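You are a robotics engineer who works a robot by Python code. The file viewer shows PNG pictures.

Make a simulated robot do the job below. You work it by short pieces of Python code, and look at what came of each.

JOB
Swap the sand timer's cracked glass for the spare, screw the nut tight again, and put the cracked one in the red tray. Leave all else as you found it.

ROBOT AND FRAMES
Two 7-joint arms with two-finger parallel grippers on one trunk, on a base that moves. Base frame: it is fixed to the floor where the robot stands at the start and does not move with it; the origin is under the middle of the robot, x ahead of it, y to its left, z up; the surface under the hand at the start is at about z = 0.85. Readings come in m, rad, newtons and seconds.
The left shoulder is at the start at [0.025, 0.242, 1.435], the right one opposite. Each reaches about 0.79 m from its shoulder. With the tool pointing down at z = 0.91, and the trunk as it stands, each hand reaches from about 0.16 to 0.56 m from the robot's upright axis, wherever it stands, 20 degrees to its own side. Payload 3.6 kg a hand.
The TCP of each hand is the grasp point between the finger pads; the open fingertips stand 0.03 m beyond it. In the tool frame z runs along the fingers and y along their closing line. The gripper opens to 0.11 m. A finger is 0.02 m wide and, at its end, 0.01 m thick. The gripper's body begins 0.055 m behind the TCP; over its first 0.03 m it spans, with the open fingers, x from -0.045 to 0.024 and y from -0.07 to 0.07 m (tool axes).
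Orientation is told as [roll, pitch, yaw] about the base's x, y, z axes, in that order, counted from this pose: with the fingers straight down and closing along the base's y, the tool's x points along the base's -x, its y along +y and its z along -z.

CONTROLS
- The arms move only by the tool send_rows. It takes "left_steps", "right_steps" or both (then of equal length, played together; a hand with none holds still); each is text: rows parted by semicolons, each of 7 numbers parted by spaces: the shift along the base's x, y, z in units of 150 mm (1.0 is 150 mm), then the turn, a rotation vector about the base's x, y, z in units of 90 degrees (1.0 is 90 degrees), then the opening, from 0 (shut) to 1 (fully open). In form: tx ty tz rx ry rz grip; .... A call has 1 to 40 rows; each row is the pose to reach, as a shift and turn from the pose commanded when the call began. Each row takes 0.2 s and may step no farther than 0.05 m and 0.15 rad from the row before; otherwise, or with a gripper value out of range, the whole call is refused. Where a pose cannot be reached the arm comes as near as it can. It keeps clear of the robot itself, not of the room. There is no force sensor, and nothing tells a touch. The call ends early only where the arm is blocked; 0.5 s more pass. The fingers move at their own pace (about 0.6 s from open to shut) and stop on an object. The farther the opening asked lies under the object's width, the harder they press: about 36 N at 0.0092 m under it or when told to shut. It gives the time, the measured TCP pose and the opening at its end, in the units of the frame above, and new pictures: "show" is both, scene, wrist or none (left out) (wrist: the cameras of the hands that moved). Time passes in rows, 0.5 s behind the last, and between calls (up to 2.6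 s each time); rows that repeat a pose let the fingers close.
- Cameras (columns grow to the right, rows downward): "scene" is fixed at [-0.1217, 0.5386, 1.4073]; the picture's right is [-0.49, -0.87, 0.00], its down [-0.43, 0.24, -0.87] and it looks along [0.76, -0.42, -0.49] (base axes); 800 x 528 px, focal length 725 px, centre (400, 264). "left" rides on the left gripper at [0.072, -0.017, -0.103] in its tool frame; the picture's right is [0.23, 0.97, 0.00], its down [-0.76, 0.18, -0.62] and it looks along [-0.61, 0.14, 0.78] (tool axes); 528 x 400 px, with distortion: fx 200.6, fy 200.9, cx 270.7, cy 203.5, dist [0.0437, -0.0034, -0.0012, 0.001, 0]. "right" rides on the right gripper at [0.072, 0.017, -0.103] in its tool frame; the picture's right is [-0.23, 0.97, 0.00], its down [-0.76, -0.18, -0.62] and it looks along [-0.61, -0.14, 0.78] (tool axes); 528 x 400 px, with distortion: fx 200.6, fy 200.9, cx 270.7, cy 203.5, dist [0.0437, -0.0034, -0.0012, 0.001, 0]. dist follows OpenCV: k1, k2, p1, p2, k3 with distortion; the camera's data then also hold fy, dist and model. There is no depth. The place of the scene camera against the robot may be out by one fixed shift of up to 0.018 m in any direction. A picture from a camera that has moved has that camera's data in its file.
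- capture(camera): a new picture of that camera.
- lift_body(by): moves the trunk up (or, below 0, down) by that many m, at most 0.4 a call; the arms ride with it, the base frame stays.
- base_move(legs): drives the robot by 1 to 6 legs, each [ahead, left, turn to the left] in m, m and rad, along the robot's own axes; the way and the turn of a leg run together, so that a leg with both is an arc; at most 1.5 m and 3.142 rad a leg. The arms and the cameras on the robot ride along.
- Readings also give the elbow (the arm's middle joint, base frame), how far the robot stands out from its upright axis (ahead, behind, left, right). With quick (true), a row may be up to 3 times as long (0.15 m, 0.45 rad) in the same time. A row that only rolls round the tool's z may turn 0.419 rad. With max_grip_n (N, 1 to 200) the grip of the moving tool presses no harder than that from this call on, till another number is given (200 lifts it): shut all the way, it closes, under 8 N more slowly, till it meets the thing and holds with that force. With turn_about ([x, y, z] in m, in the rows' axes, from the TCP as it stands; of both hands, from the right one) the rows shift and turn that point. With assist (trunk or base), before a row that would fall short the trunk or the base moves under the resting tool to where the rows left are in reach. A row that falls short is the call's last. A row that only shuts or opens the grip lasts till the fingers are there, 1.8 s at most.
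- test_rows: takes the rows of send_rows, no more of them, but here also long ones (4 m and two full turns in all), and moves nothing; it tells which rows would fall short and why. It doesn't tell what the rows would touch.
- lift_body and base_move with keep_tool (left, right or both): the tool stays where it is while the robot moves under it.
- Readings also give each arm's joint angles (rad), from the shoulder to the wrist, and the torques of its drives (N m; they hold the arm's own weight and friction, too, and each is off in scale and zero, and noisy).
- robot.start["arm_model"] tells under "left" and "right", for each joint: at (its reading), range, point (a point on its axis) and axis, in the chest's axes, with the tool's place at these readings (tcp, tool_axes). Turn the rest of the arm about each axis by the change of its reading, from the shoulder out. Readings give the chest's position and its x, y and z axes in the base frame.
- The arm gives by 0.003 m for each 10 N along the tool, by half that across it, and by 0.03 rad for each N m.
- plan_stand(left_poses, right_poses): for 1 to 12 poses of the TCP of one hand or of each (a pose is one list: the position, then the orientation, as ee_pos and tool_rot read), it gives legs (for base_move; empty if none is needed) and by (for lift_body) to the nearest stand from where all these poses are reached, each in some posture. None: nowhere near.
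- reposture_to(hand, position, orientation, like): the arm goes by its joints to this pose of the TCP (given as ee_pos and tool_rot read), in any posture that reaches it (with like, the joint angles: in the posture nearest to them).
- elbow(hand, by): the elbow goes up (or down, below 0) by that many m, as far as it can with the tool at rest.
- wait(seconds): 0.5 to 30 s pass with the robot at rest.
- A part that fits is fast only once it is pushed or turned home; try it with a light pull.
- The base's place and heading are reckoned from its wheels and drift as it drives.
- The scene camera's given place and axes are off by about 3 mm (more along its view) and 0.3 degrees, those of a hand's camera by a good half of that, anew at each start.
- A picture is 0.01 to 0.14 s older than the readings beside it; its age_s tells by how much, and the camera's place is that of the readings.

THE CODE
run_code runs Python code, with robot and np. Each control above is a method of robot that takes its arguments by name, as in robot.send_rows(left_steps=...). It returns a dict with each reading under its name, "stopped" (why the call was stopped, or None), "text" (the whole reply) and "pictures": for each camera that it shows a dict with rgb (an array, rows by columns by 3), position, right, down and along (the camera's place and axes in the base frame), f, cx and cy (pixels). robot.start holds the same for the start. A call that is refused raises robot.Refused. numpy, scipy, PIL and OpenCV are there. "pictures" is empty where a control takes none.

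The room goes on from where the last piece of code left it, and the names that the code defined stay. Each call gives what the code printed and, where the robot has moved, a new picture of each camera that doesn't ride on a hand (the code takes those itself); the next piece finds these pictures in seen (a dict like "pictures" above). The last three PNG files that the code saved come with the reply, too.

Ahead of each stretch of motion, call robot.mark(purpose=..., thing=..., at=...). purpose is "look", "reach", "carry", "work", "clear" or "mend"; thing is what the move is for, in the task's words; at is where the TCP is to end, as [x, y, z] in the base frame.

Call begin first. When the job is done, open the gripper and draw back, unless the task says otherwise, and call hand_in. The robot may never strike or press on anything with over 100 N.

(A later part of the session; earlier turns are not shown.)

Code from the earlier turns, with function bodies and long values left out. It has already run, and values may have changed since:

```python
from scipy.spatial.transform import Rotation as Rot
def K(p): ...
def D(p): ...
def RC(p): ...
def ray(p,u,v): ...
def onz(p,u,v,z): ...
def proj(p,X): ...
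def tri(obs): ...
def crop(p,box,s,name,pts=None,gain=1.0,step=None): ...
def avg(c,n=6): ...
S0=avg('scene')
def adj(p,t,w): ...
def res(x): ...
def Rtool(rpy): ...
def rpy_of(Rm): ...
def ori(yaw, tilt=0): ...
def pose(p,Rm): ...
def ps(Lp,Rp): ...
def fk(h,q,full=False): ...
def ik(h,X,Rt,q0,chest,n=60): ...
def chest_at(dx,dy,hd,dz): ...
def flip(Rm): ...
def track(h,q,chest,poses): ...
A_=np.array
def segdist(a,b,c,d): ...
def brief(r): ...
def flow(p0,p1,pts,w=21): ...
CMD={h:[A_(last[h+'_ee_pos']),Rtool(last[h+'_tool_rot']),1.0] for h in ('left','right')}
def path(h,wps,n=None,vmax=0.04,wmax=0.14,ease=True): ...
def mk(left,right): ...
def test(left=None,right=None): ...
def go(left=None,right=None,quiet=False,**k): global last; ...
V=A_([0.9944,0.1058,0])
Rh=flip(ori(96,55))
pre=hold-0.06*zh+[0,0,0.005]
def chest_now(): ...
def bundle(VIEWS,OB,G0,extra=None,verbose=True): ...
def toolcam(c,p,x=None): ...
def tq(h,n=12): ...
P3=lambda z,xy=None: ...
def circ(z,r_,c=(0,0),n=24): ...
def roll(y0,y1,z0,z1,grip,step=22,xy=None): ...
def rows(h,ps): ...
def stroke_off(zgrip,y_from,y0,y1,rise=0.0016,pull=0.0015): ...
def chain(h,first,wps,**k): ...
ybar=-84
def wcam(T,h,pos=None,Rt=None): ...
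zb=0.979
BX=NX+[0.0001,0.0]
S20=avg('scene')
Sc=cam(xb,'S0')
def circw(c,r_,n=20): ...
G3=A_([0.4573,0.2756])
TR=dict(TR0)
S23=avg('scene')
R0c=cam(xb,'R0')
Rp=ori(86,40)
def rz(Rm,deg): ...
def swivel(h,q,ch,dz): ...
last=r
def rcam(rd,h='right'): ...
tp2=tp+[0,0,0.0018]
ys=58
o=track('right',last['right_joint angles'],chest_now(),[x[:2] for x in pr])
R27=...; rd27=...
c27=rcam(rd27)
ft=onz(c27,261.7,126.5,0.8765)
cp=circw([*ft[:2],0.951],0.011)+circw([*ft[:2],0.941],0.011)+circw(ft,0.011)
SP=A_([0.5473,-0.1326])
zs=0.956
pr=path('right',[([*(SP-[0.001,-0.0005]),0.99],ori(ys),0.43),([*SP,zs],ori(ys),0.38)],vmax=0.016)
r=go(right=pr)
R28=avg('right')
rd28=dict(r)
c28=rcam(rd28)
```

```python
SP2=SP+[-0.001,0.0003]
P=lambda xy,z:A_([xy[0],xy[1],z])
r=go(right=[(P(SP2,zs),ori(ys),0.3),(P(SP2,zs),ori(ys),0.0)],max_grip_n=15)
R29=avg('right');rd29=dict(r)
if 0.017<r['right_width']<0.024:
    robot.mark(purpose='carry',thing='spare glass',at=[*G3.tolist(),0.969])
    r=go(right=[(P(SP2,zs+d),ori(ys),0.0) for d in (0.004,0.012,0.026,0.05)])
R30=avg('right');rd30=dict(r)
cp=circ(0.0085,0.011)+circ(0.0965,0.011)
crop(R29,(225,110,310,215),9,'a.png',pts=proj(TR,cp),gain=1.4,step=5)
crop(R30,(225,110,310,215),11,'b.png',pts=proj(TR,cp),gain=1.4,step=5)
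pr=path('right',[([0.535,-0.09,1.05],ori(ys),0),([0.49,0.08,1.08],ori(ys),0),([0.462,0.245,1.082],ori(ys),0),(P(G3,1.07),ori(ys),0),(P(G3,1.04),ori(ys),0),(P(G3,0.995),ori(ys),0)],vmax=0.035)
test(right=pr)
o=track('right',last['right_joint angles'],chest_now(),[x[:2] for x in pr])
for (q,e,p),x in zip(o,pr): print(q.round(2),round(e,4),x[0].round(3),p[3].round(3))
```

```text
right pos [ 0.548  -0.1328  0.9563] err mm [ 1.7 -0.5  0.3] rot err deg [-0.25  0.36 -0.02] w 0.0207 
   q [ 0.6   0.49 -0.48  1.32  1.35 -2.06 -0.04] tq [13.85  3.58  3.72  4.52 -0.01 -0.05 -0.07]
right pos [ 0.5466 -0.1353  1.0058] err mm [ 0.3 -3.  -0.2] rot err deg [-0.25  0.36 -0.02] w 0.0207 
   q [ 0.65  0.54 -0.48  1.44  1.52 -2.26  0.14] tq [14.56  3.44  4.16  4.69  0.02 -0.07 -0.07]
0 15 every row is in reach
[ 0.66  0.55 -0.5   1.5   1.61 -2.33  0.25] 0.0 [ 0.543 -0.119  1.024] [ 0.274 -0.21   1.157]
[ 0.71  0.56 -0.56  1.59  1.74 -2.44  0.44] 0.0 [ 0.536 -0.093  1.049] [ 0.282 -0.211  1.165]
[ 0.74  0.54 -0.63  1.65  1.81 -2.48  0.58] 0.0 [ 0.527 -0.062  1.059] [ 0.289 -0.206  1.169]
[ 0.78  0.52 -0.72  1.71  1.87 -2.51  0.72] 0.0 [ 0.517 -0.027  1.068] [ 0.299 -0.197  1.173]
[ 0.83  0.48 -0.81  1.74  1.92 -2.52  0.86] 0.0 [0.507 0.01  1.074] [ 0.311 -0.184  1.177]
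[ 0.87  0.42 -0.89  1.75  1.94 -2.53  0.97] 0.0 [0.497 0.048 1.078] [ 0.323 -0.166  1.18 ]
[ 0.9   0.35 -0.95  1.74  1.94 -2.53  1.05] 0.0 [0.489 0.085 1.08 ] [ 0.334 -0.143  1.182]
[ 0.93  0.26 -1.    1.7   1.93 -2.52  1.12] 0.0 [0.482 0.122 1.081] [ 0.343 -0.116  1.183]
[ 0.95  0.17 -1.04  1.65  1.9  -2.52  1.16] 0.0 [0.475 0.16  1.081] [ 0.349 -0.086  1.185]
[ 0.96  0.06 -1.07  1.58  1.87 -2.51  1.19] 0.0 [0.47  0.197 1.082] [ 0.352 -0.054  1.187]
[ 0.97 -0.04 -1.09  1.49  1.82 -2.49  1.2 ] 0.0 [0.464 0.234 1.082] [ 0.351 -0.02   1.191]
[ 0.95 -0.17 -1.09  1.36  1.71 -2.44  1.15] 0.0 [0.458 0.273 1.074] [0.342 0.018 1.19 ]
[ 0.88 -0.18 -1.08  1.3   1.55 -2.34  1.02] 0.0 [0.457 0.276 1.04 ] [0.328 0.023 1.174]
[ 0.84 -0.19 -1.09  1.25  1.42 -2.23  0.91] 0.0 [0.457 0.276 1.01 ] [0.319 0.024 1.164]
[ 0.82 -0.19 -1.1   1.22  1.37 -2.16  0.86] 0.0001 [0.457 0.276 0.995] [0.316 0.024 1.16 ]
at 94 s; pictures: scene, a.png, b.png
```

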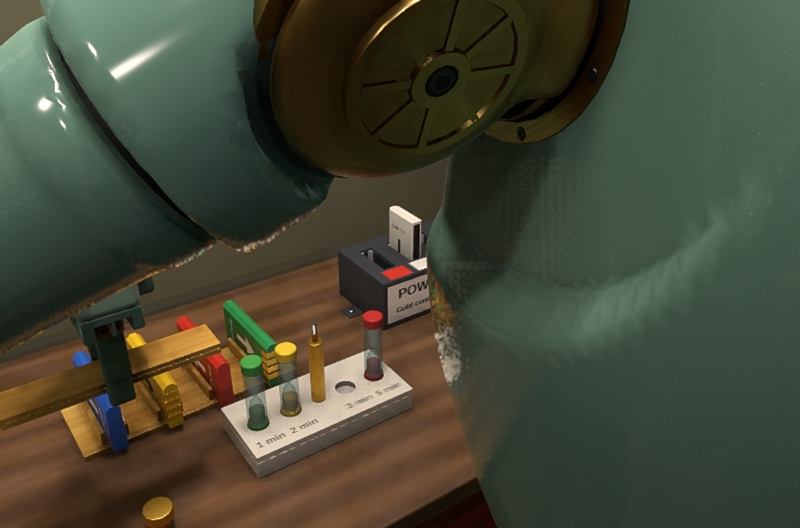

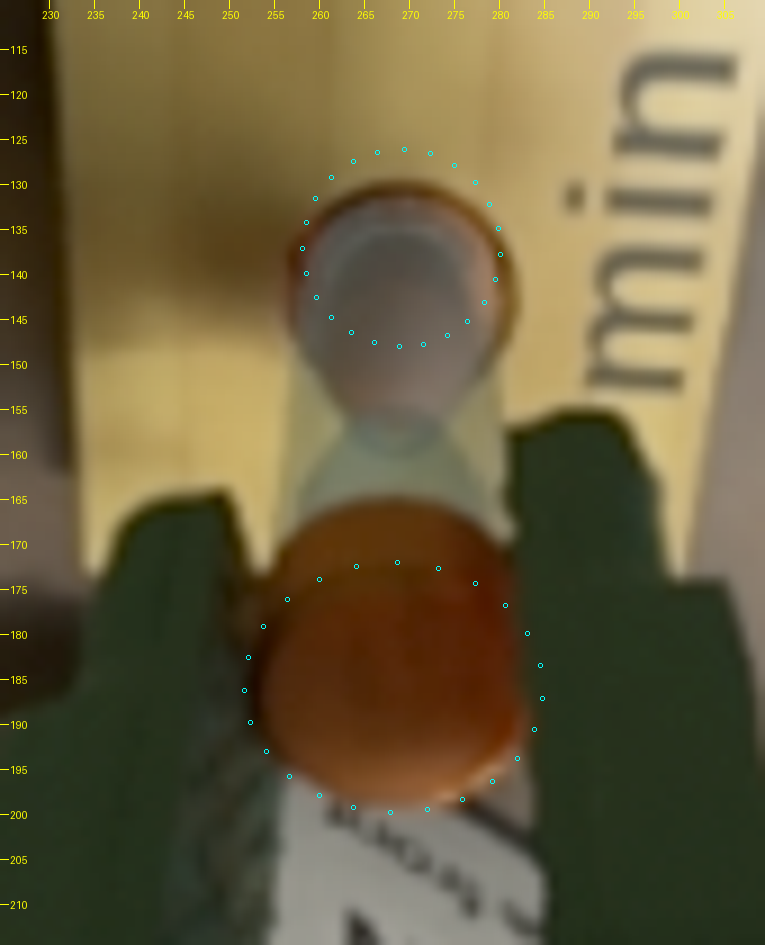

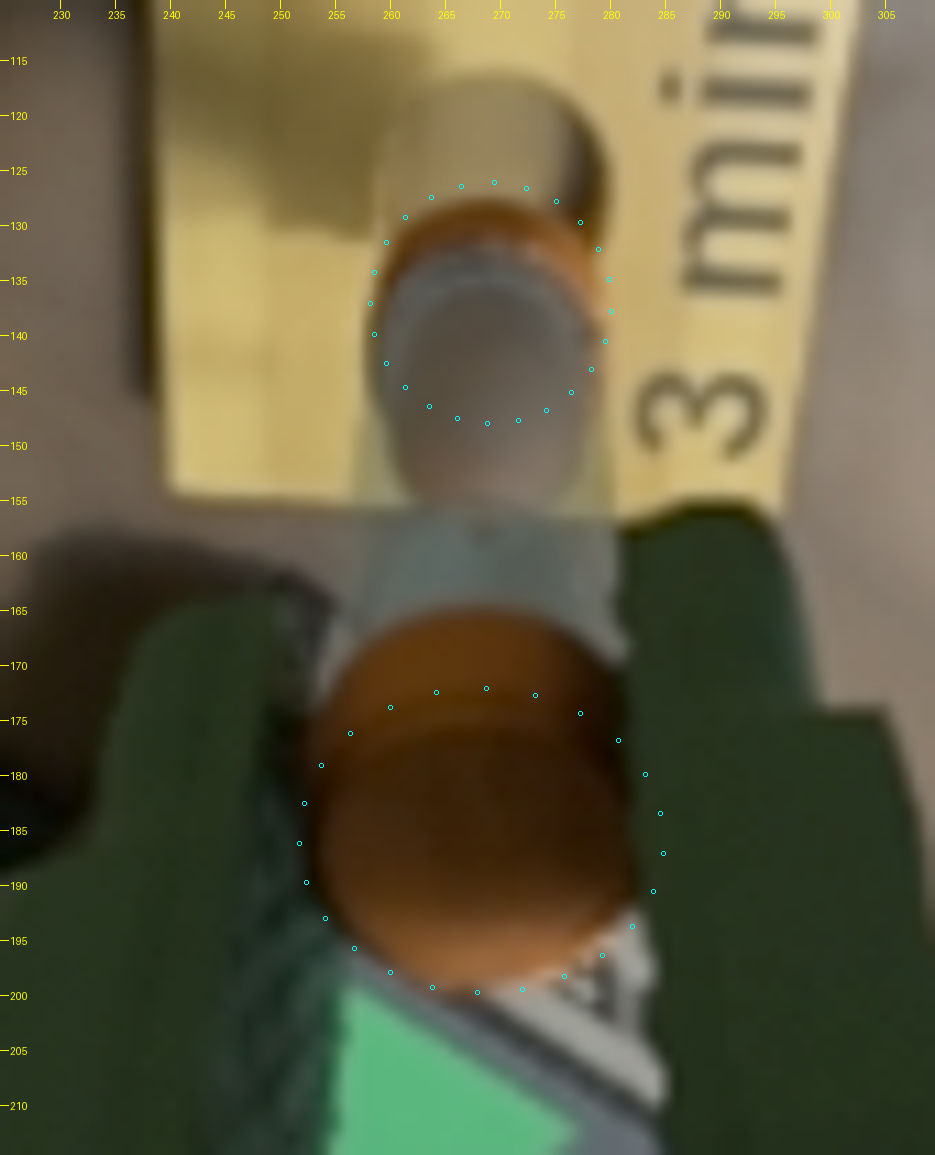

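```python
pr=path('right',[([0.535,-0.09,1.05],ori(ys),0),([0.49,0.08,1.08],ori(ys),0),([0.462,0.245,1.082],ori(ys),0),(P(G3,1.072),ori(ys),0),(P(G3,1.04),ori(ys),0),(P(G3,0.986),ori(ys),0)],vmax=0.032)
r=go(right=pr);print(r['right_elbow'])
S31=avg('scene');R31=avg('right');rd31=dict(r);c31=rcam(rd31)
crop(R31,(225,100,310,205),11,'a.png',pts=list(proj(TR,circ(0.0965,0.011)))+list(proj(c31,circw([*G3,0.8796],0.0118))),gain=1.3,step=5)
crop(S31,(305,295,390,405),10,'b.png',gain=1.3,step=5)
crop(S23,(320,365,370,405),16,'c.png',pts=proj(Sc,circw([*G3,0.8796],0.0112)),gain=1.0,step=5)
```

```text
right pos [0.4593 0.2737 0.9849] err mm [ 2.  -1.9 -1.1] rot err deg [0.08 0.02 0.04] w 0.0207 
   q [ 0.88 -0.16 -1.2   1.19  1.41 -2.05  0.84] tq [13.24 -5.78  3.6   4.68 -0.06  0.03 -0.07]
[0.3274, 0.0155, 1.169]
at 98 s; pictures: scene, a.png, b.png, c.png
```

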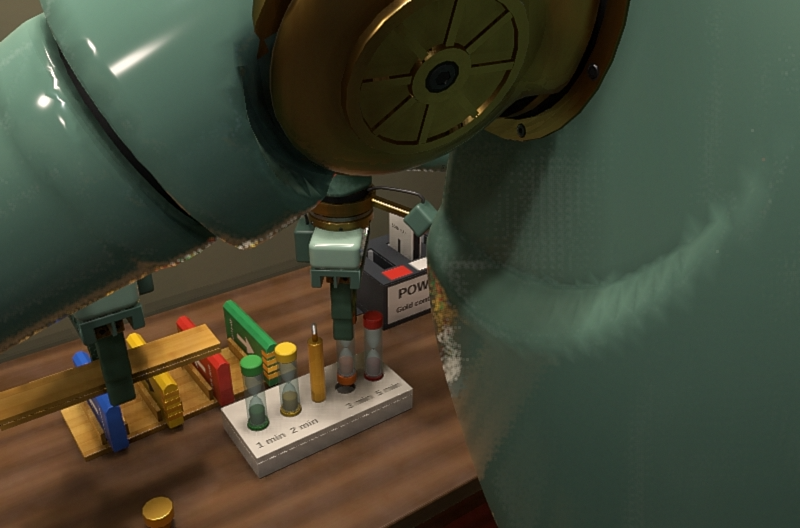

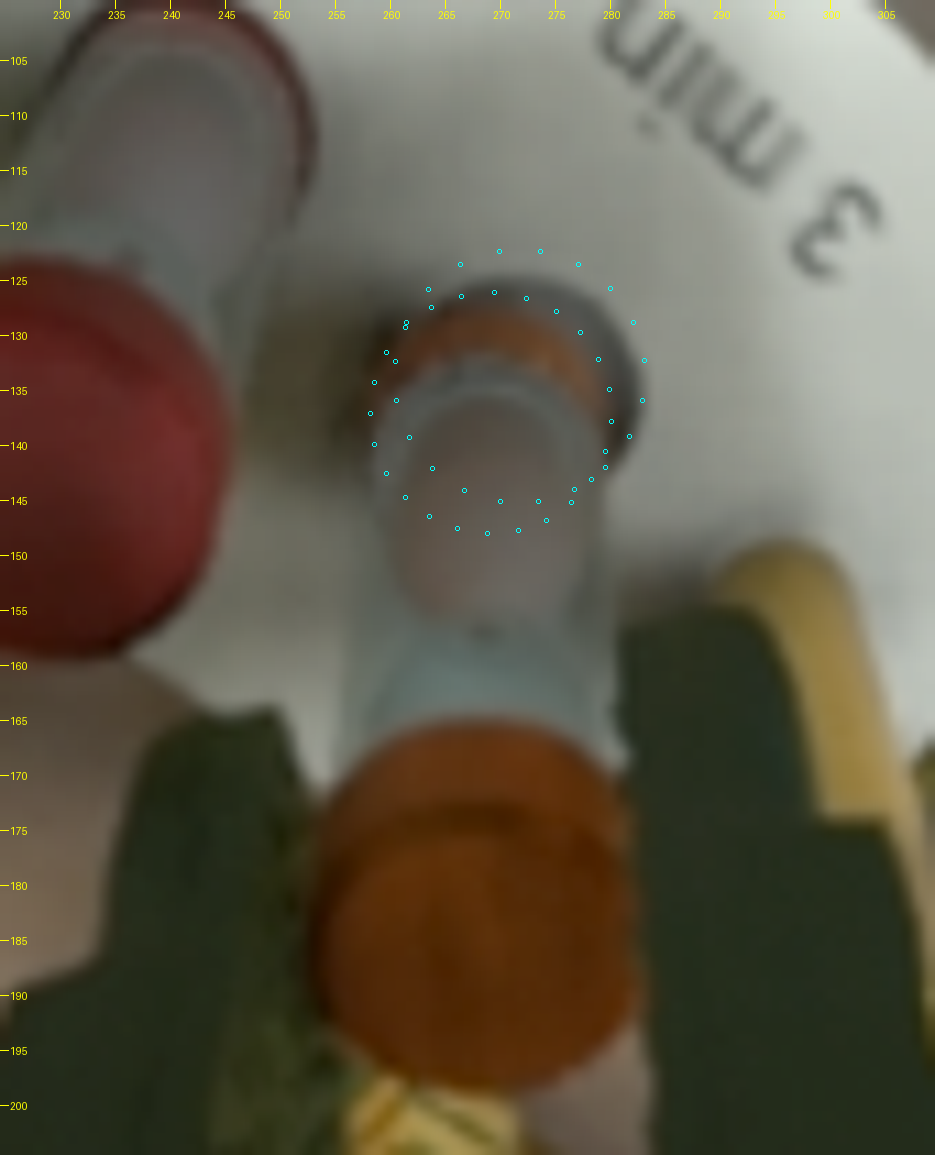

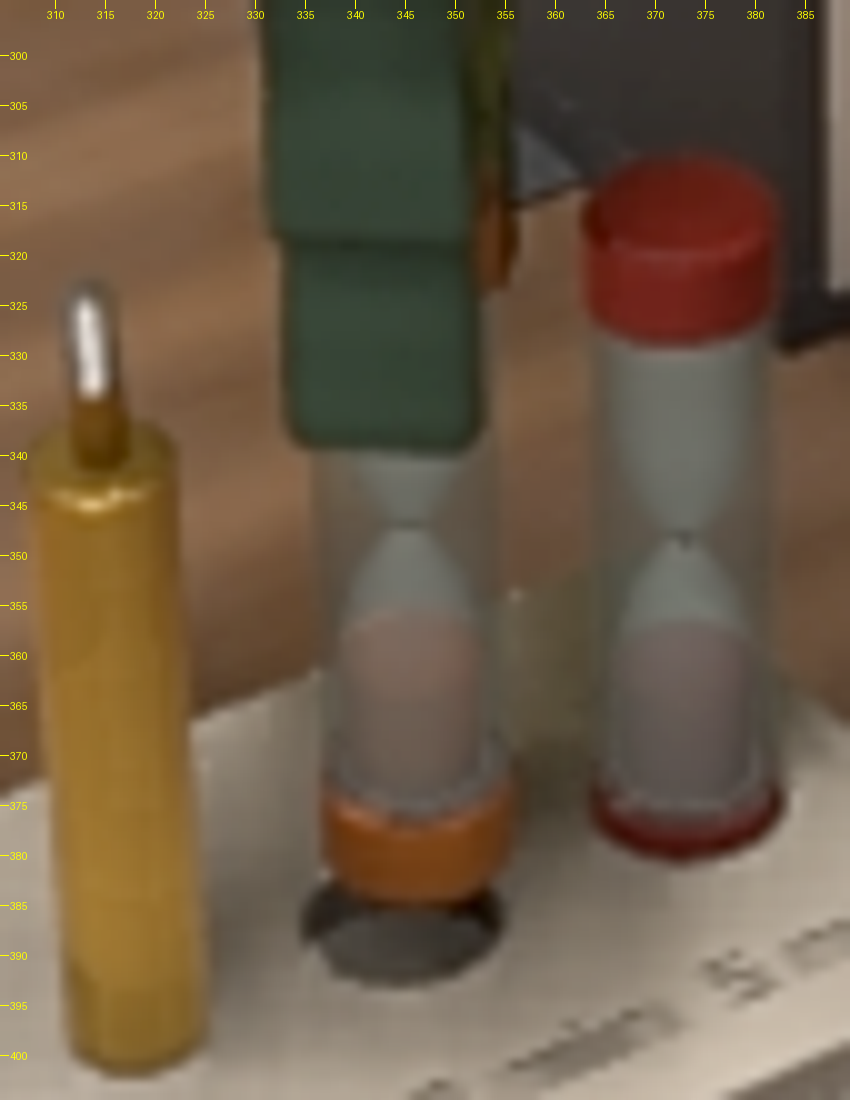

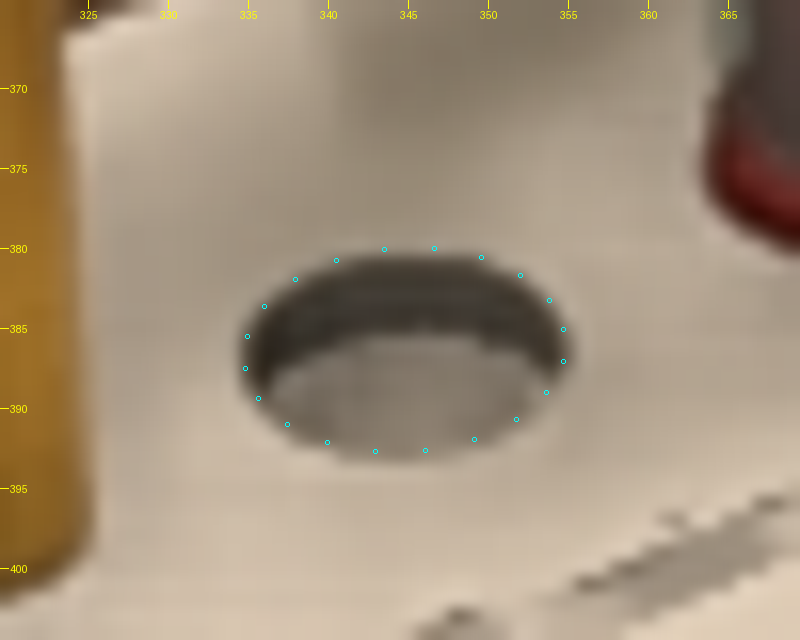

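```python
sock=onz(c31,272.2,135.7,0.8796)
for zf in (0.8885,0.89): print('hand cam: socket-foot',zf,(sock-onz(c31,268.6,138.6,zf))*1000)
so=onz(Sc,344.7,386.8,0.8796)
for zf in (0.8885,0.89): print('scene: socket-foot',zf,(so-onz(Sc,346.3,379,zf))*1000)
def lat(p,u,v,X):
    o,d=ray(p,u,v);n=A_([-d[1],d[0]]);n/=np.linalg.norm(n);return n,float(n@(o[:2]-X[:2]))
n1,e1=lat(Sc,346.2,375.5,so);n2,e2=lat(c31,268.6,138.6,sock)
off=np.linalg.solve(A_([n1,n2]),[e1,e2]);print('foot offset from the two sideways readings',off*1000,n1,n2,e1,e2)
crop(R31,(250,115,292,155),24,'a.png',gain=1.6,step=2)
crop(S31,(328,365,364,398),28,'b.png',gain=1.3,step=2)
```

```text
hand cam: socket-foot 0.8885 [-2.3475  2.8566 -8.9   ]
hand cam: socket-foot 0.89 [ -1.9327   3.2489 -10.4   ]
scene: socket-foot 0.8885 [-1.3702  2.9489 -8.9   ]
scene: socket-foot 0.89 [  0.3626   2.1767 -10.4   ]
foot offset from the two sideways readings [ 1.9301 -3.2514] [0.4071 0.9134] [-0.6871  0.7266] -0.0021839270044162243 -0.0036884725253935103
at 98 s; pictures: a.png, b.png
```

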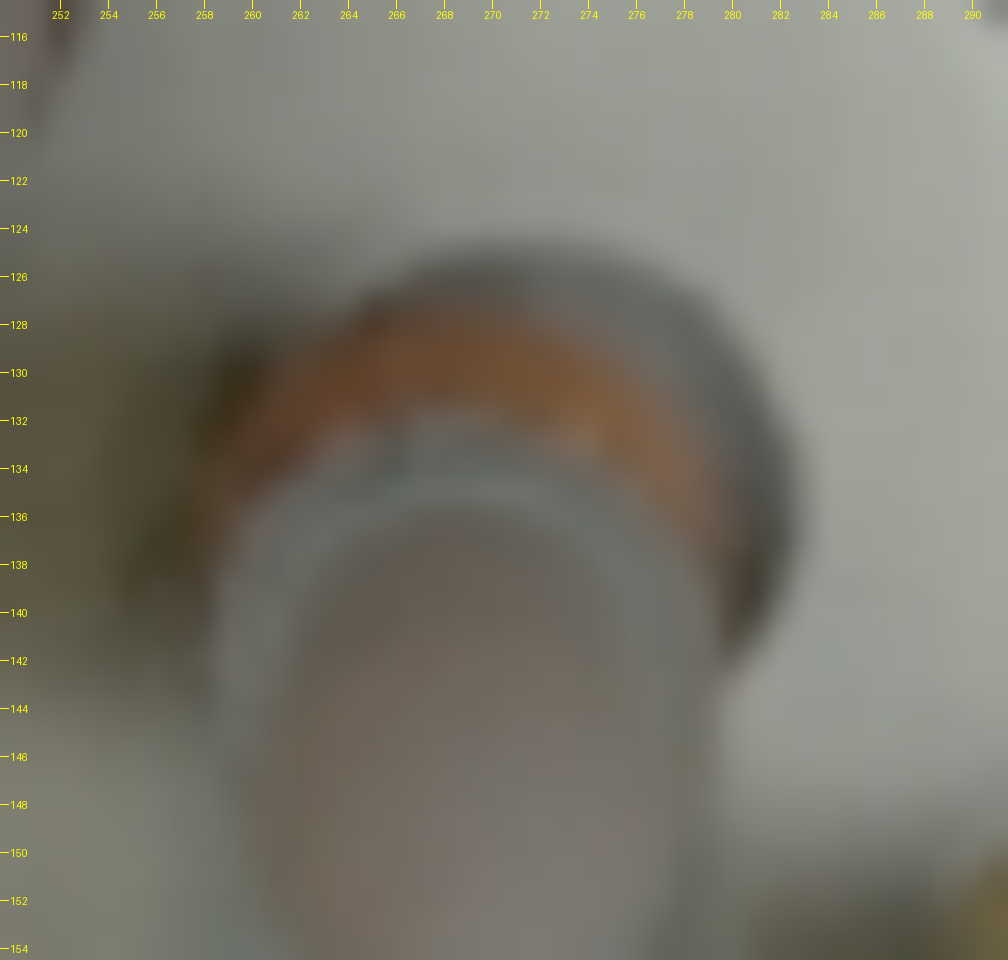

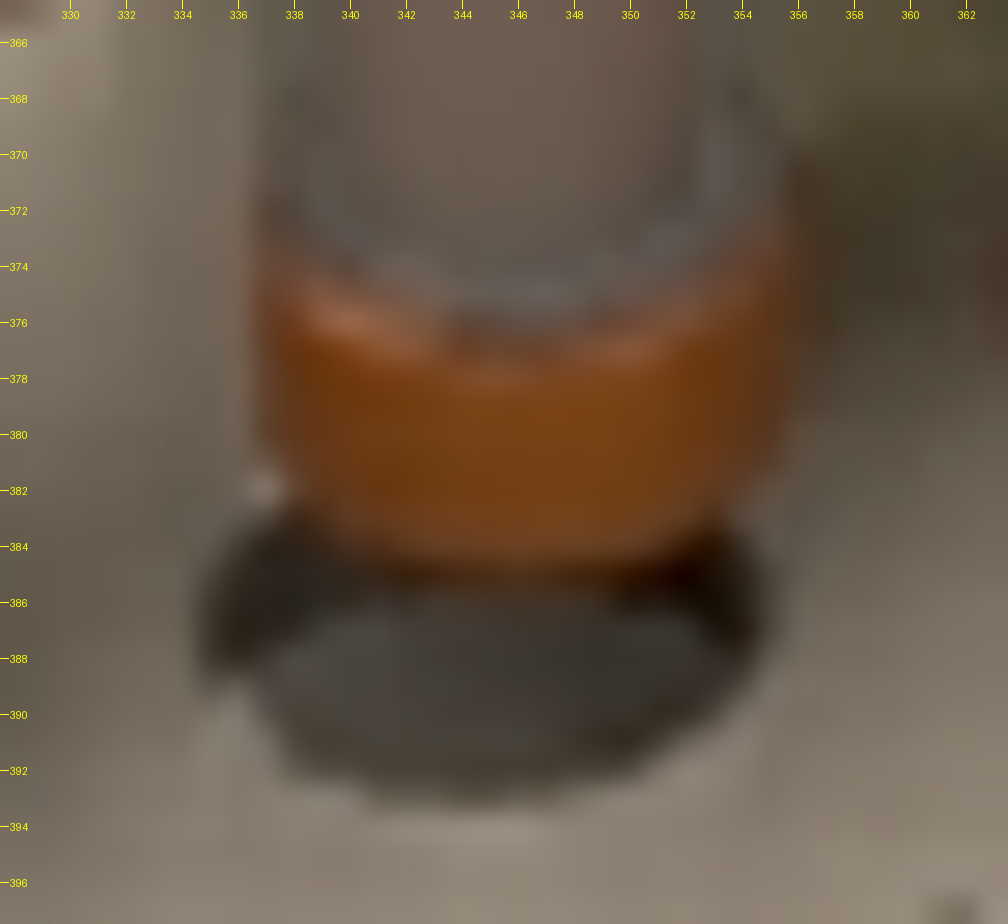

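```python
T3=G3+[-0.0019,0.0031]
r=go(right=[(P(T3,0.983),ori(ys),0),(P(T3,0.9798),ori(ys),0)])
S32=avg('scene');R32=avg('right');rd32=dict(r);c32=rcam(rd32)
print('moved',(A_(rd32['right_ee_pos'])-rd31['right_ee_pos'])*1000)
crop(R32,(250,115,292,155),24,'a.png',gain=1.6,step=2)
crop(S32,(328,365,364,398),28,'b.png',gain=1.3,step=2)
```

```text
right pos [0.4561 0.2781 0.9796] err mm [ 0.7 -0.6 -0.2] rot err deg [0.08 0.02 0.04] w 0.0207 
   q [ 0.87 -0.17 -1.21  1.17  1.39 -2.02  0.82] tq [12.94 -4.76  3.51  5.13 -0.01 -0.01 -0.09]
moved [-3.2  4.4 -5.3]
at 99 s; pictures: scene, a.png, b.png
```

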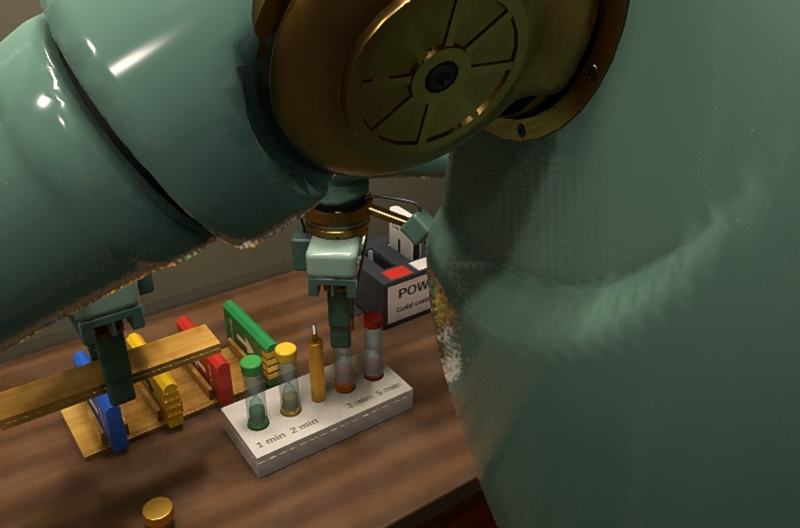

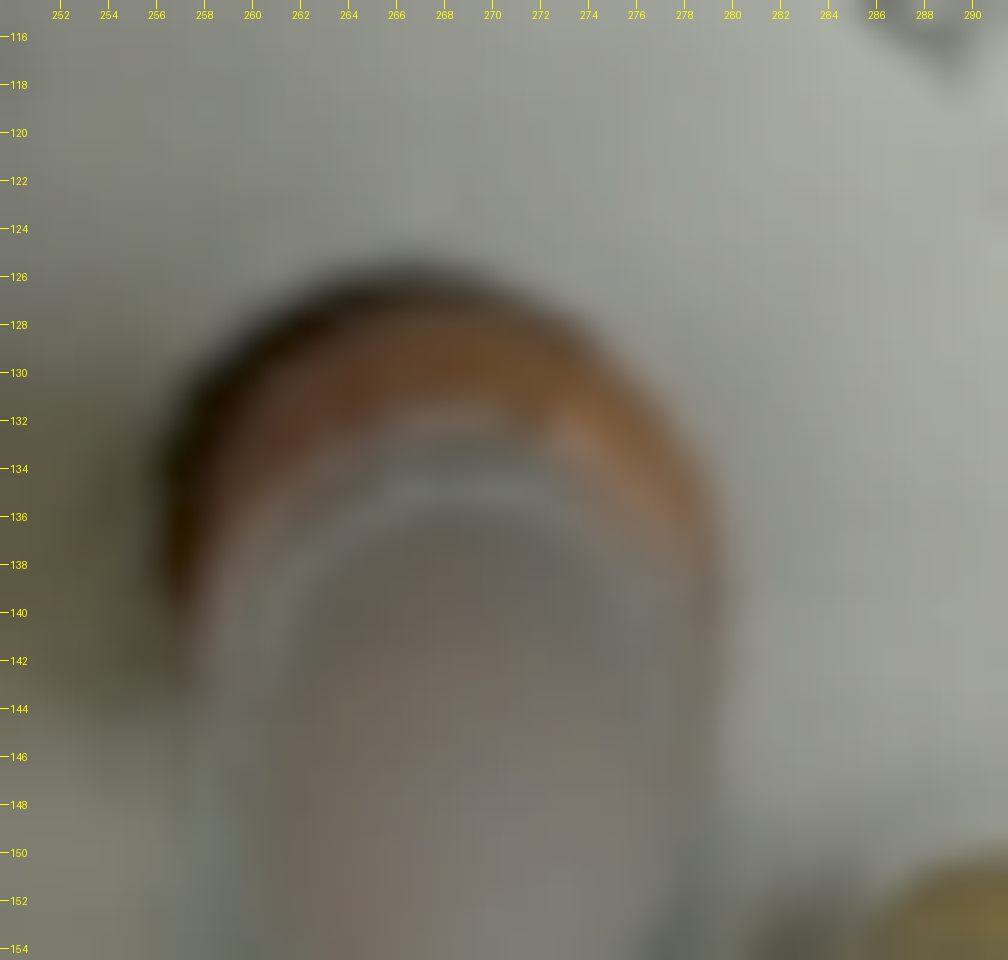

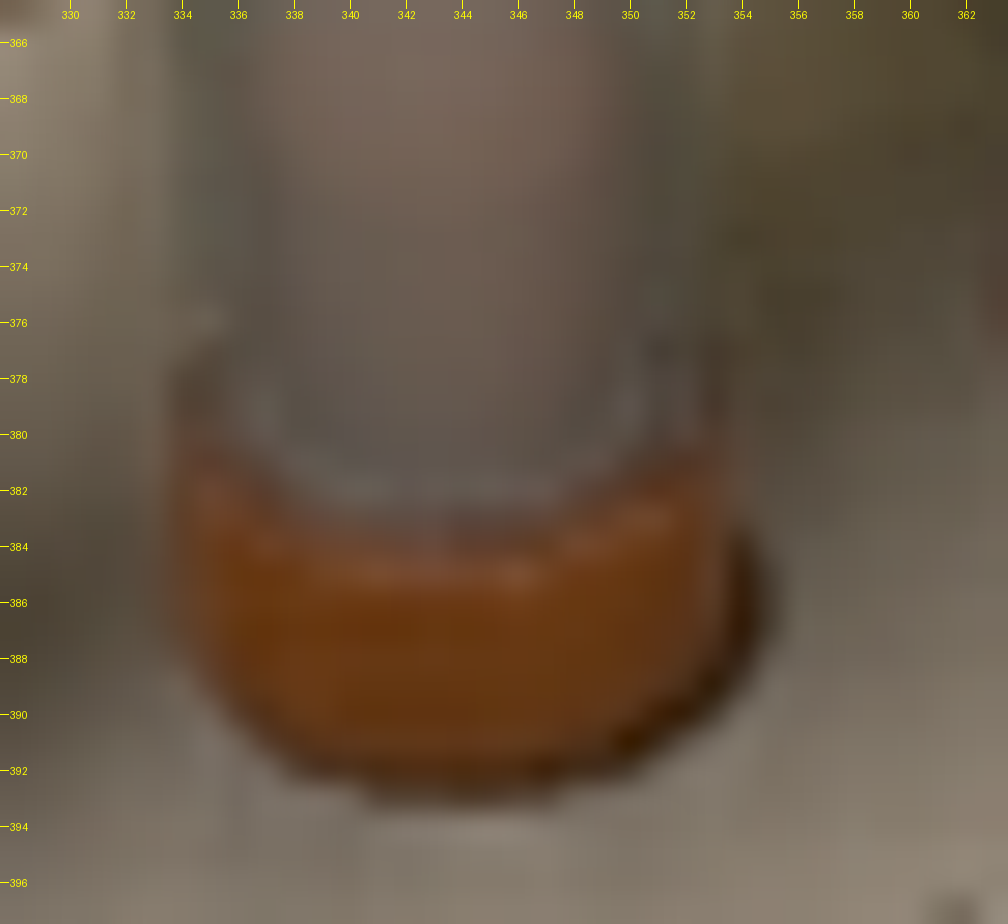

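```python
T3=T3+[0.0007,-0.0016]
r=go(right=[(P(T3,0.979),ori(ys),0)])
S33=avg('scene');R33=avg('right');rd33=dict(r)
print('moved',(A_(rd33['right_ee_pos'])-rd32['right_ee_pos'])*1000)
crop(R33,(250,115,292,155),24,'a.png',gain=1.6,step=2)
crop(S33,(328,365,364,398),28,'b.png',gain=1.3,step=2)
```

```text
right pos [0.4567 0.2752 0.9784] err mm [ 0.6 -1.9 -0.6] rot err deg [0.08 0.02 0.04] w 0.0207 
   q [ 0.87 -0.17 -1.21  1.17  1.39 -2.02  0.82] tq [13.08 -4.92  3.9   4.83  0.02  0.06 -0.07]
moved [ 0.6 -2.9 -1.2]
at 99 s; pictures: scene, a.png, b.png
```

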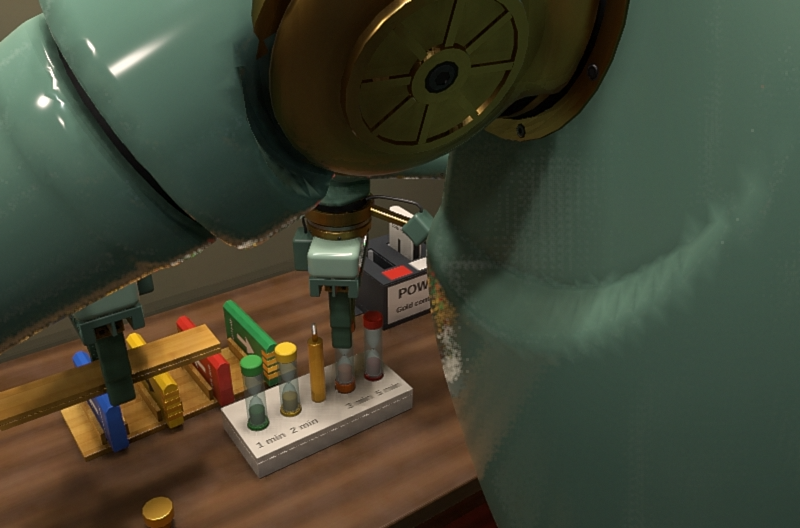

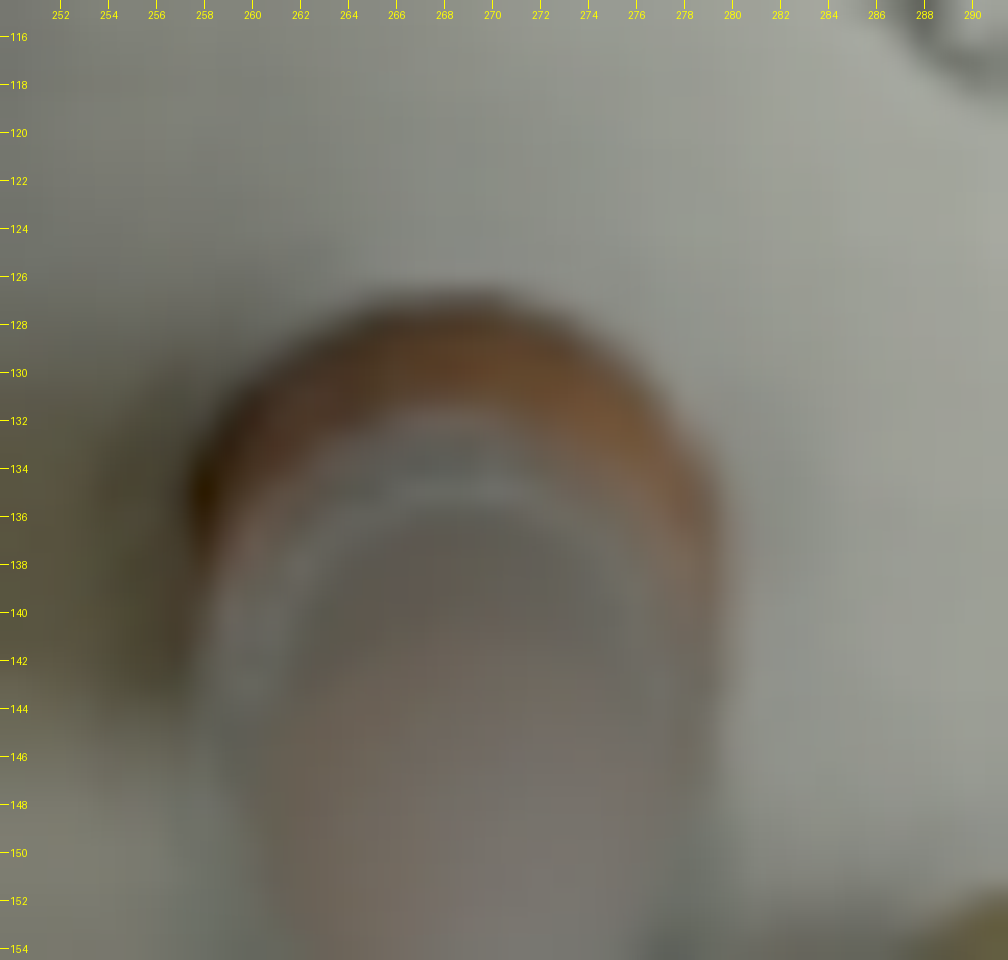

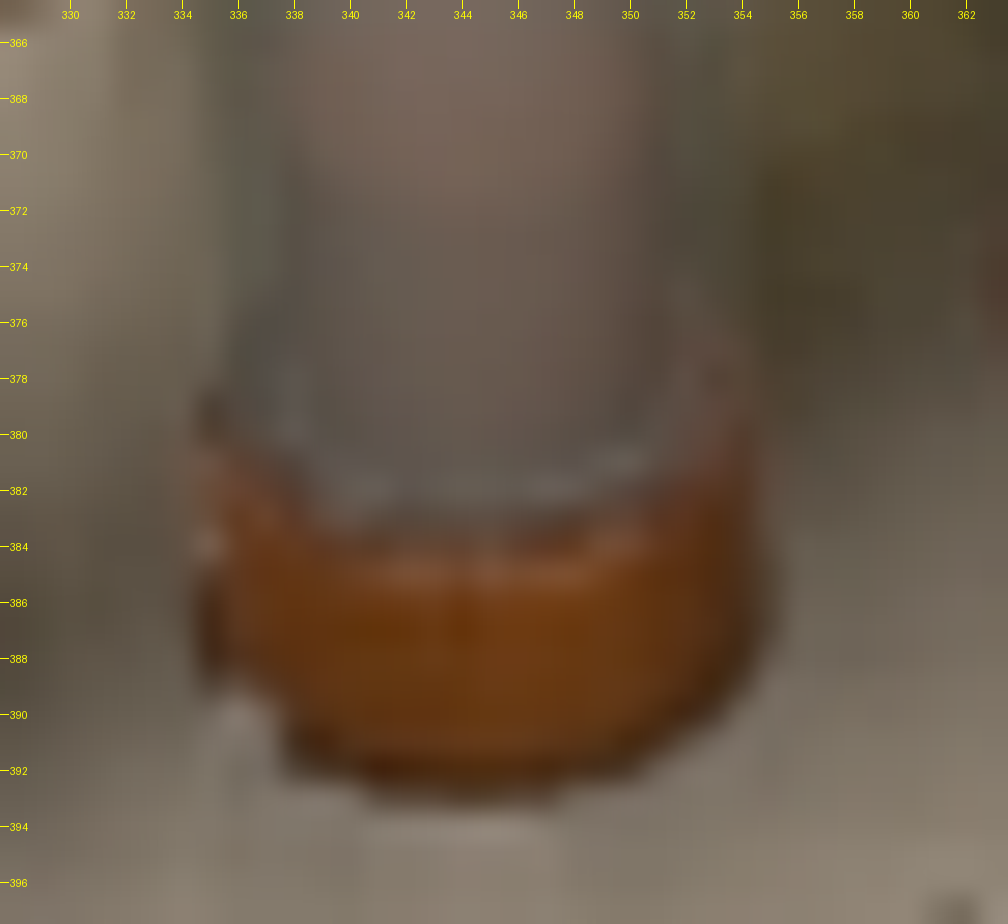

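```python
r=go(right=[(P(T3,z),ori(ys),0) for z in (0.9772,0.975,0.9725,0.9705)])
S34=avg('scene');R34=avg('right');rd34=dict(r)
crop(R34,(225,100,310,205),9,'a.png',pts=proj(TR,circ(0.0085,0.011)),gain=1.4,step=5)
im=np.hstack([S20['rgb'][300:405,322:392],S34['rgb'][300:405,322:392]]);crop(im,(0,0,140,105),10,'b.png',gain=1.3)
```

```text
right pos [0.4556 0.2765 0.9712] err mm [-0.5 -0.6  0.7] rot err deg [0.08 0.02 0.04] w 0.0207 
   q [ 0.86 -0.17 -1.22  1.15  1.37 -2.    0.8 ] tq [13.09 -4.69  3.95  5.03  0.16 -0.1  -0.01]
at 100 s; pictures: scene, a.png, b.png
```

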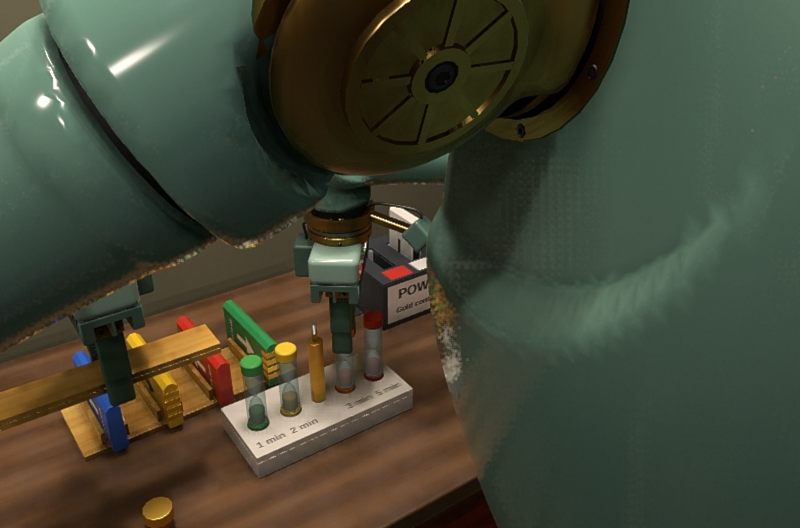

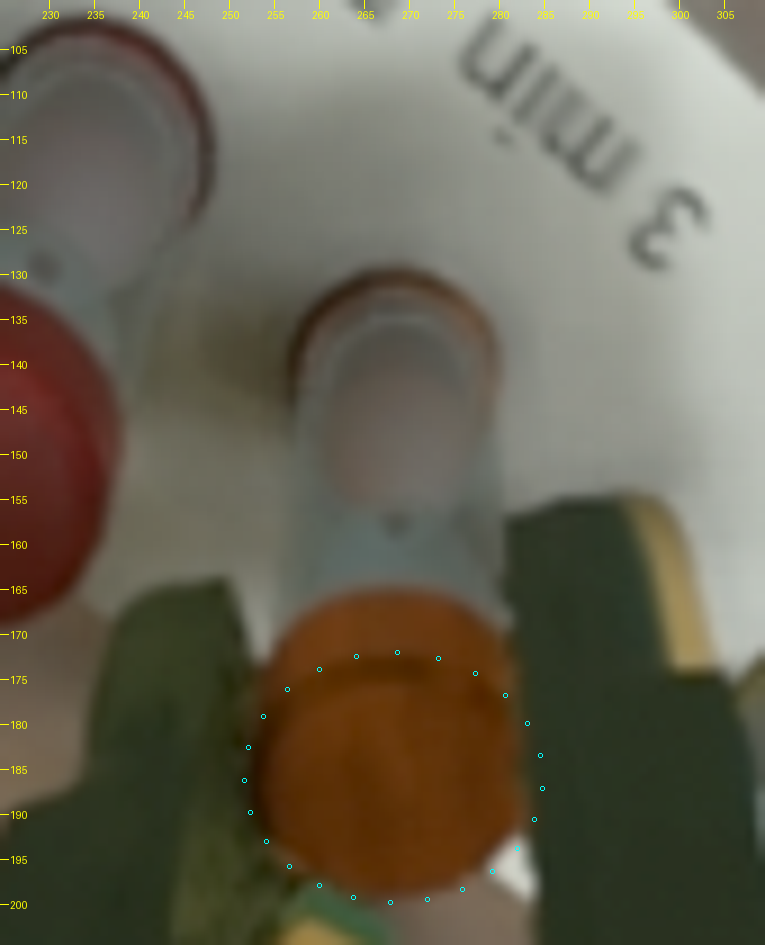

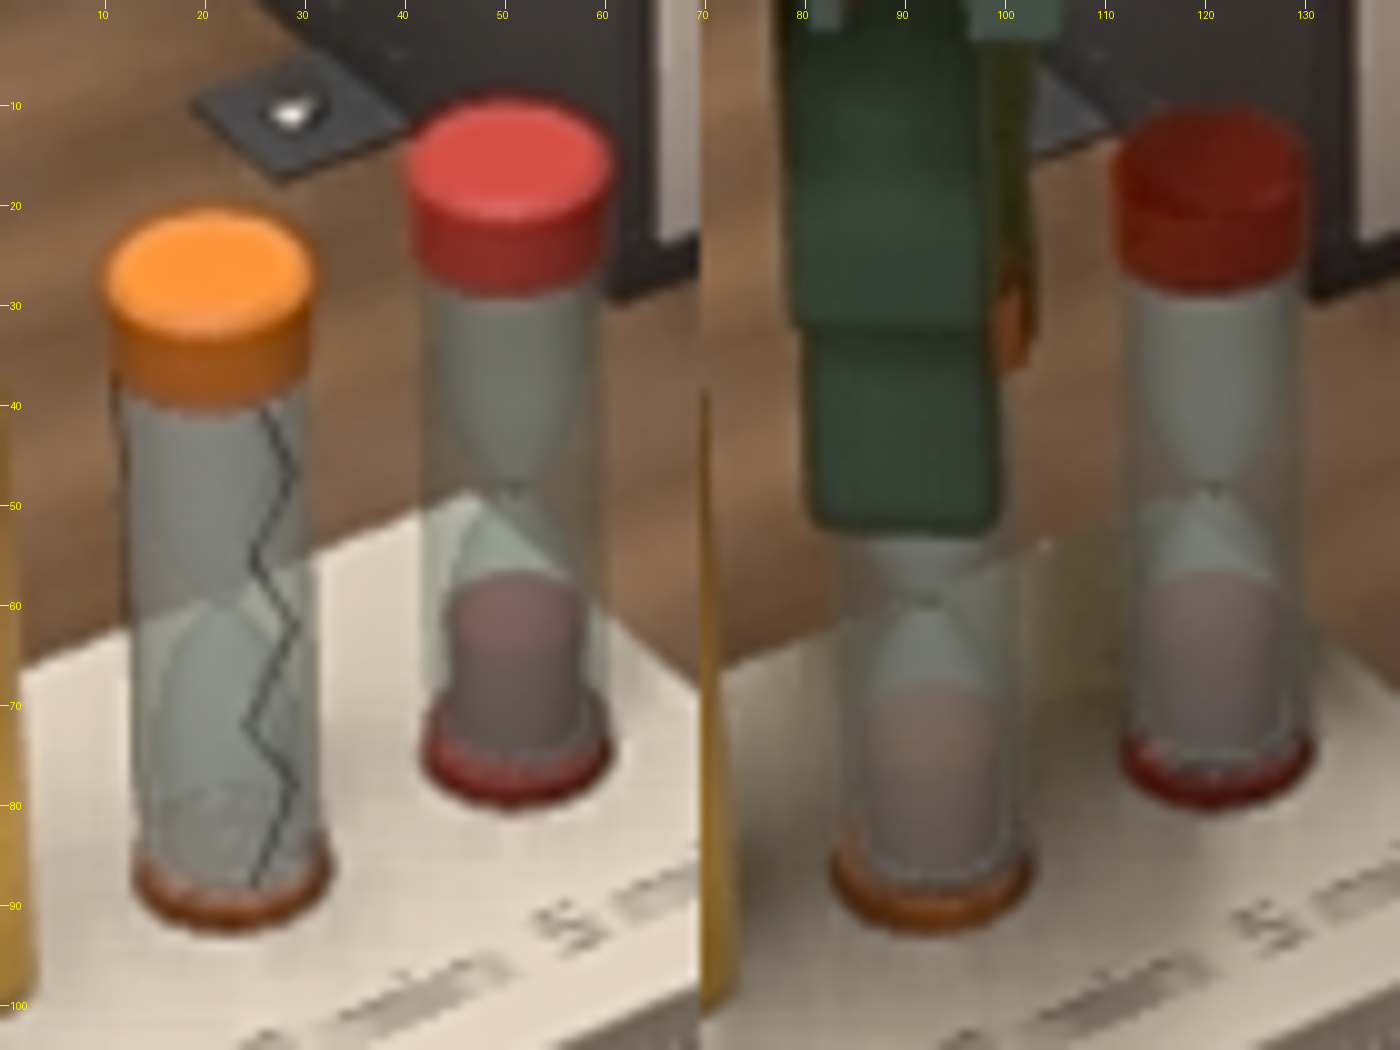

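```python
robot.mark(purpose='clear',thing='spare glass',at=pre.tolist())
z0=0.9705
first=[(P(T3,z0),ori(ys),0.18),(P(T3,z0),ori(ys),0.31),(P(T3,z0+0.012),ori(ys),0.31),(P(T3,z0+0.034),ori(ys),0.31)]
pr=chain('right',first,[([0.459,0.235,1.03],ori(38),0.35),([0.466,0.17,1.02],ori(-15)@Rot.from_euler('y',0).as_matrix(),0.6),(pre,Rh,1.0)])
# lean gradually as it turns
def rmid(yawdeg,lean): return Rot.from_rotvec(V*np.radians(lean)).as_matrix()@ori(yawdeg)
print(np.abs(rmid(-84,55)-Rh).max())
pr=chain('right',first,[([0.459,0.235,1.028],rmid(36,6),0.35),([0.466,0.17,1.005],rmid(-20,28),0.6),([0.468,0.163,0.955],rmid(-64,47),0.95),(pre,Rh,1.0)])
pl=path('left',[([0.44,0.42,1.025],ori(ybar),0),(P3(1.016,BX+[-0.001,0.012]),ori(ybar),0),(P3(zb+0.025,BX),ori(ybar),0)],vmax=0.022)
pl=[tuple(CMD['left'])]*(len(pr)-len(pl))+pl
test(pl,pr)
o=track('right',last['right_joint angles'],chest_now(),[x[:2] for x in pr])
for (q,e,p),x,l in zip(o,pr,pl):
    w=x[2]*0.055+0.012
    tips=A_([x[0]+x[1]@[a,b,0.03] for a in (-.01,.01) for b in (-w,w)])
    print(q.round(2),round(e,4),x[0].round(3),'elb',p[3].round(3),'tip ymax %.3f zmin %.3f'%(tips[:,1].max(),tips[:,2].min()),'cam',(x[0]+x[1]@TR['position']).round(3),'barend',round(l[0][1]-0.092,3))
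```

```text
0.0010463089859525613
24 24 every row is in reach
[ 0.86 -0.17 -1.22  1.15  1.36 -1.99  0.8 ] 0.0 [0.456 0.277 0.97 ] elb [0.321 0.021 1.166] tip ymax 0.297 zmin 0.941 cam [0.402 0.226 1.073] barend 0.418
[ 0.86 -0.17 -1.22  1.15  1.36 -1.99  0.8 ] 0.0 [0.456 0.277 0.97 ] elb [0.321 0.021 1.166] tip ymax 0.301 zmin 0.941 cam [0.402 0.226 1.073] barend 0.418
[ 0.87 -0.17 -1.21  1.18  1.4  -2.04  0.83] 0.0001 [0.456 0.277 0.982] elb [0.324 0.019 1.169] tip ymax 0.301 zmin 0.953 cam [0.402 0.226 1.085] barend 0.418
[ 0.9  -0.16 -1.19  1.23  1.47 -2.12  0.9 ] 0.0 [0.456 0.277 1.004] elb [0.33  0.017 1.175] tip ymax 0.301 zmin 0.974 cam [0.402 0.226 1.107] barend 0.418
[ 0.89 -0.12 -1.17  1.29  1.5  -2.14  0.99] 0.0001 [0.457 0.268 1.011] elb [0.331 0.005 1.173] tip ymax 0.294 zmin 0.980 cam [0.399 0.219 1.113] barend 0.418
[ 0.89 -0.06 -1.14  1.39  1.55 -2.17  1.15] 0.0002 [0.458 0.252 1.022] elb [ 0.333 -0.016  1.169] tip ymax 0.282 zmin 0.990 cam [0.395 0.207 1.123] barend 0.418
[ 0.87  0.   -1.12  1.46  1.57 -2.17  1.28] 0.0001 [0.459 0.238 1.028] elb [ 0.333 -0.034  1.165] tip ymax 0.271 zmin 0.995 cam [0.392 0.199 1.128] barend 0.418
[ 0.85  0.05 -1.08  1.5   1.58 -2.14  1.37] 0.0001 [0.46  0.226 1.028] elb [ 0.33  -0.049  1.16 ] tip ymax 0.263 zmin 0.993 cam [0.391 0.192 1.129] barend 0.418
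[ 0.83  0.09 -1.05  1.53  1.59 -2.11  1.44] 0.0001 [0.461 0.215 1.026] elb [ 0.325 -0.064  1.155] tip ymax 0.255 zmin 0.990 cam [0.393 0.184 1.129] barend 0.418
[ 0.8   0.14 -1.01  1.56  1.6  -2.07  1.51] 0.0001 [0.462 0.204 1.024] elb [ 0.319 -0.078  1.149] tip ymax 0.247 zmin 0.986 cam [0.395 0.177 1.128] barend 0.418
[ 0.76  0.18 -0.97  1.58  1.6  -2.02  1.58] 0.0002 [0.463 0.193 1.021] elb [ 0.311 -0.09   1.143] tip ymax 0.240 zmin 0.980 cam [0.397 0.171 1.127] barend 0.418
[ 0.72  0.21 -0.93  1.61  1.59 -1.97  1.64] 0.0002 [0.464 0.184 1.017] elb [ 0.303 -0.102  1.136] tip ymax 0.232 zmin 0.974 cam [0.4   0.165 1.125] barend 0.418
[ 0.68  0.24 -0.89  1.62  1.57 -1.91  1.7 ] 0.0002 [0.465 0.177 1.013] elb [ 0.293 -0.111  1.13 ] tip ymax 0.228 zmin 0.968 cam [0.404 0.161 1.123] barend 0.418
[ 0.64  0.26 -0.85  1.64  1.55 -1.85  1.76] 0.0002 [0.466 0.172 1.008] elb [ 0.283 -0.118  1.123] tip ymax 0.225 zmin 0.962 cam [0.408 0.159 1.12 ] barend 0.418
[ 0.61  0.27 -0.81  1.64  1.54 -1.8   1.83] 0.0001 [0.466 0.169 1.003] elb [ 0.274 -0.122  1.117] tip ymax 0.225 zmin 0.955 cam [0.413 0.158 1.118] barend 0.405
[ 0.58  0.27 -0.78  1.61  1.57 -1.76  1.88] 0.0001 [0.467 0.167 0.997] elb [ 0.268 -0.124  1.113] tip ymax 0.224 zmin 0.948 cam [0.423 0.156 1.116] barend 0.382
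[ 0.55  0.27 -0.75  1.58  1.58 -1.72  1.92] 0.0001 [0.467 0.166 0.989] elb [ 0.262 -0.124  1.109] tip ymax 0.223 zmin 0.940 cam [0.432 0.153 1.111] barend 0.358
[ 0.52  0.27 -0.72  1.54  1.6  -1.67  1.96] 0.0001 [0.468 0.165 0.98 ] elb [ 0.254 -0.124  1.104] tip ymax 0.221 zmin 0.931 cam [0.441 0.149 1.104] barend 0.335
[ 0.49  0.26 -0.68  1.51  1.61 -1.62  2.  ] 0.0001 [0.468 0.164 0.971] elb [ 0.246 -0.124  1.099] tip ymax 0.218 zmin 0.923 cam [0.45  0.145 1.095] barend 0.311
[ 0.45  0.26 -0.65  1.47  1.62 -1.56  2.03] 0.0002 [0.468 0.163 0.961] elb [ 0.237 -0.122  1.094] tip ymax 0.214 zmin 0.915 cam [0.459 0.141 1.085] barend 0.287
[ 0.43  0.24 -0.62  1.42  1.65 -1.52  2.07] 0.0001 [0.468 0.163 0.95 ] elb [ 0.231 -0.119  1.09 ] tip ymax 0.211 zmin 0.909 cam [0.469 0.136 1.074] barend 0.262
[ 0.41  0.22 -0.6   1.35  1.68 -1.49  2.1 ] 0.0001 [0.468 0.167 0.938] elb [ 0.228 -0.112  1.087] tip ymax 0.209 zmin 0.904 cam [0.479 0.134 1.06 ] barend 0.24
[ 0.4   0.2  -0.58  1.29  1.7  -1.46  2.12] 0.0001 [0.467 0.17  0.928] elb [ 0.226 -0.106  1.085] tip ymax 0.209 zmin 0.899 cam [0.486 0.132 1.047] barend 0.225
[ 0.4   0.19 -0.58  1.26  1.72 -1.45  2.13] 0.0 [0.467 0.172 0.922] elb [ 0.225 -0.102  1.084] tip ymax 0.210 zmin 0.897 cam [0.49  0.132 1.041] barend 0.219
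at 100 s; pictures: scene
```

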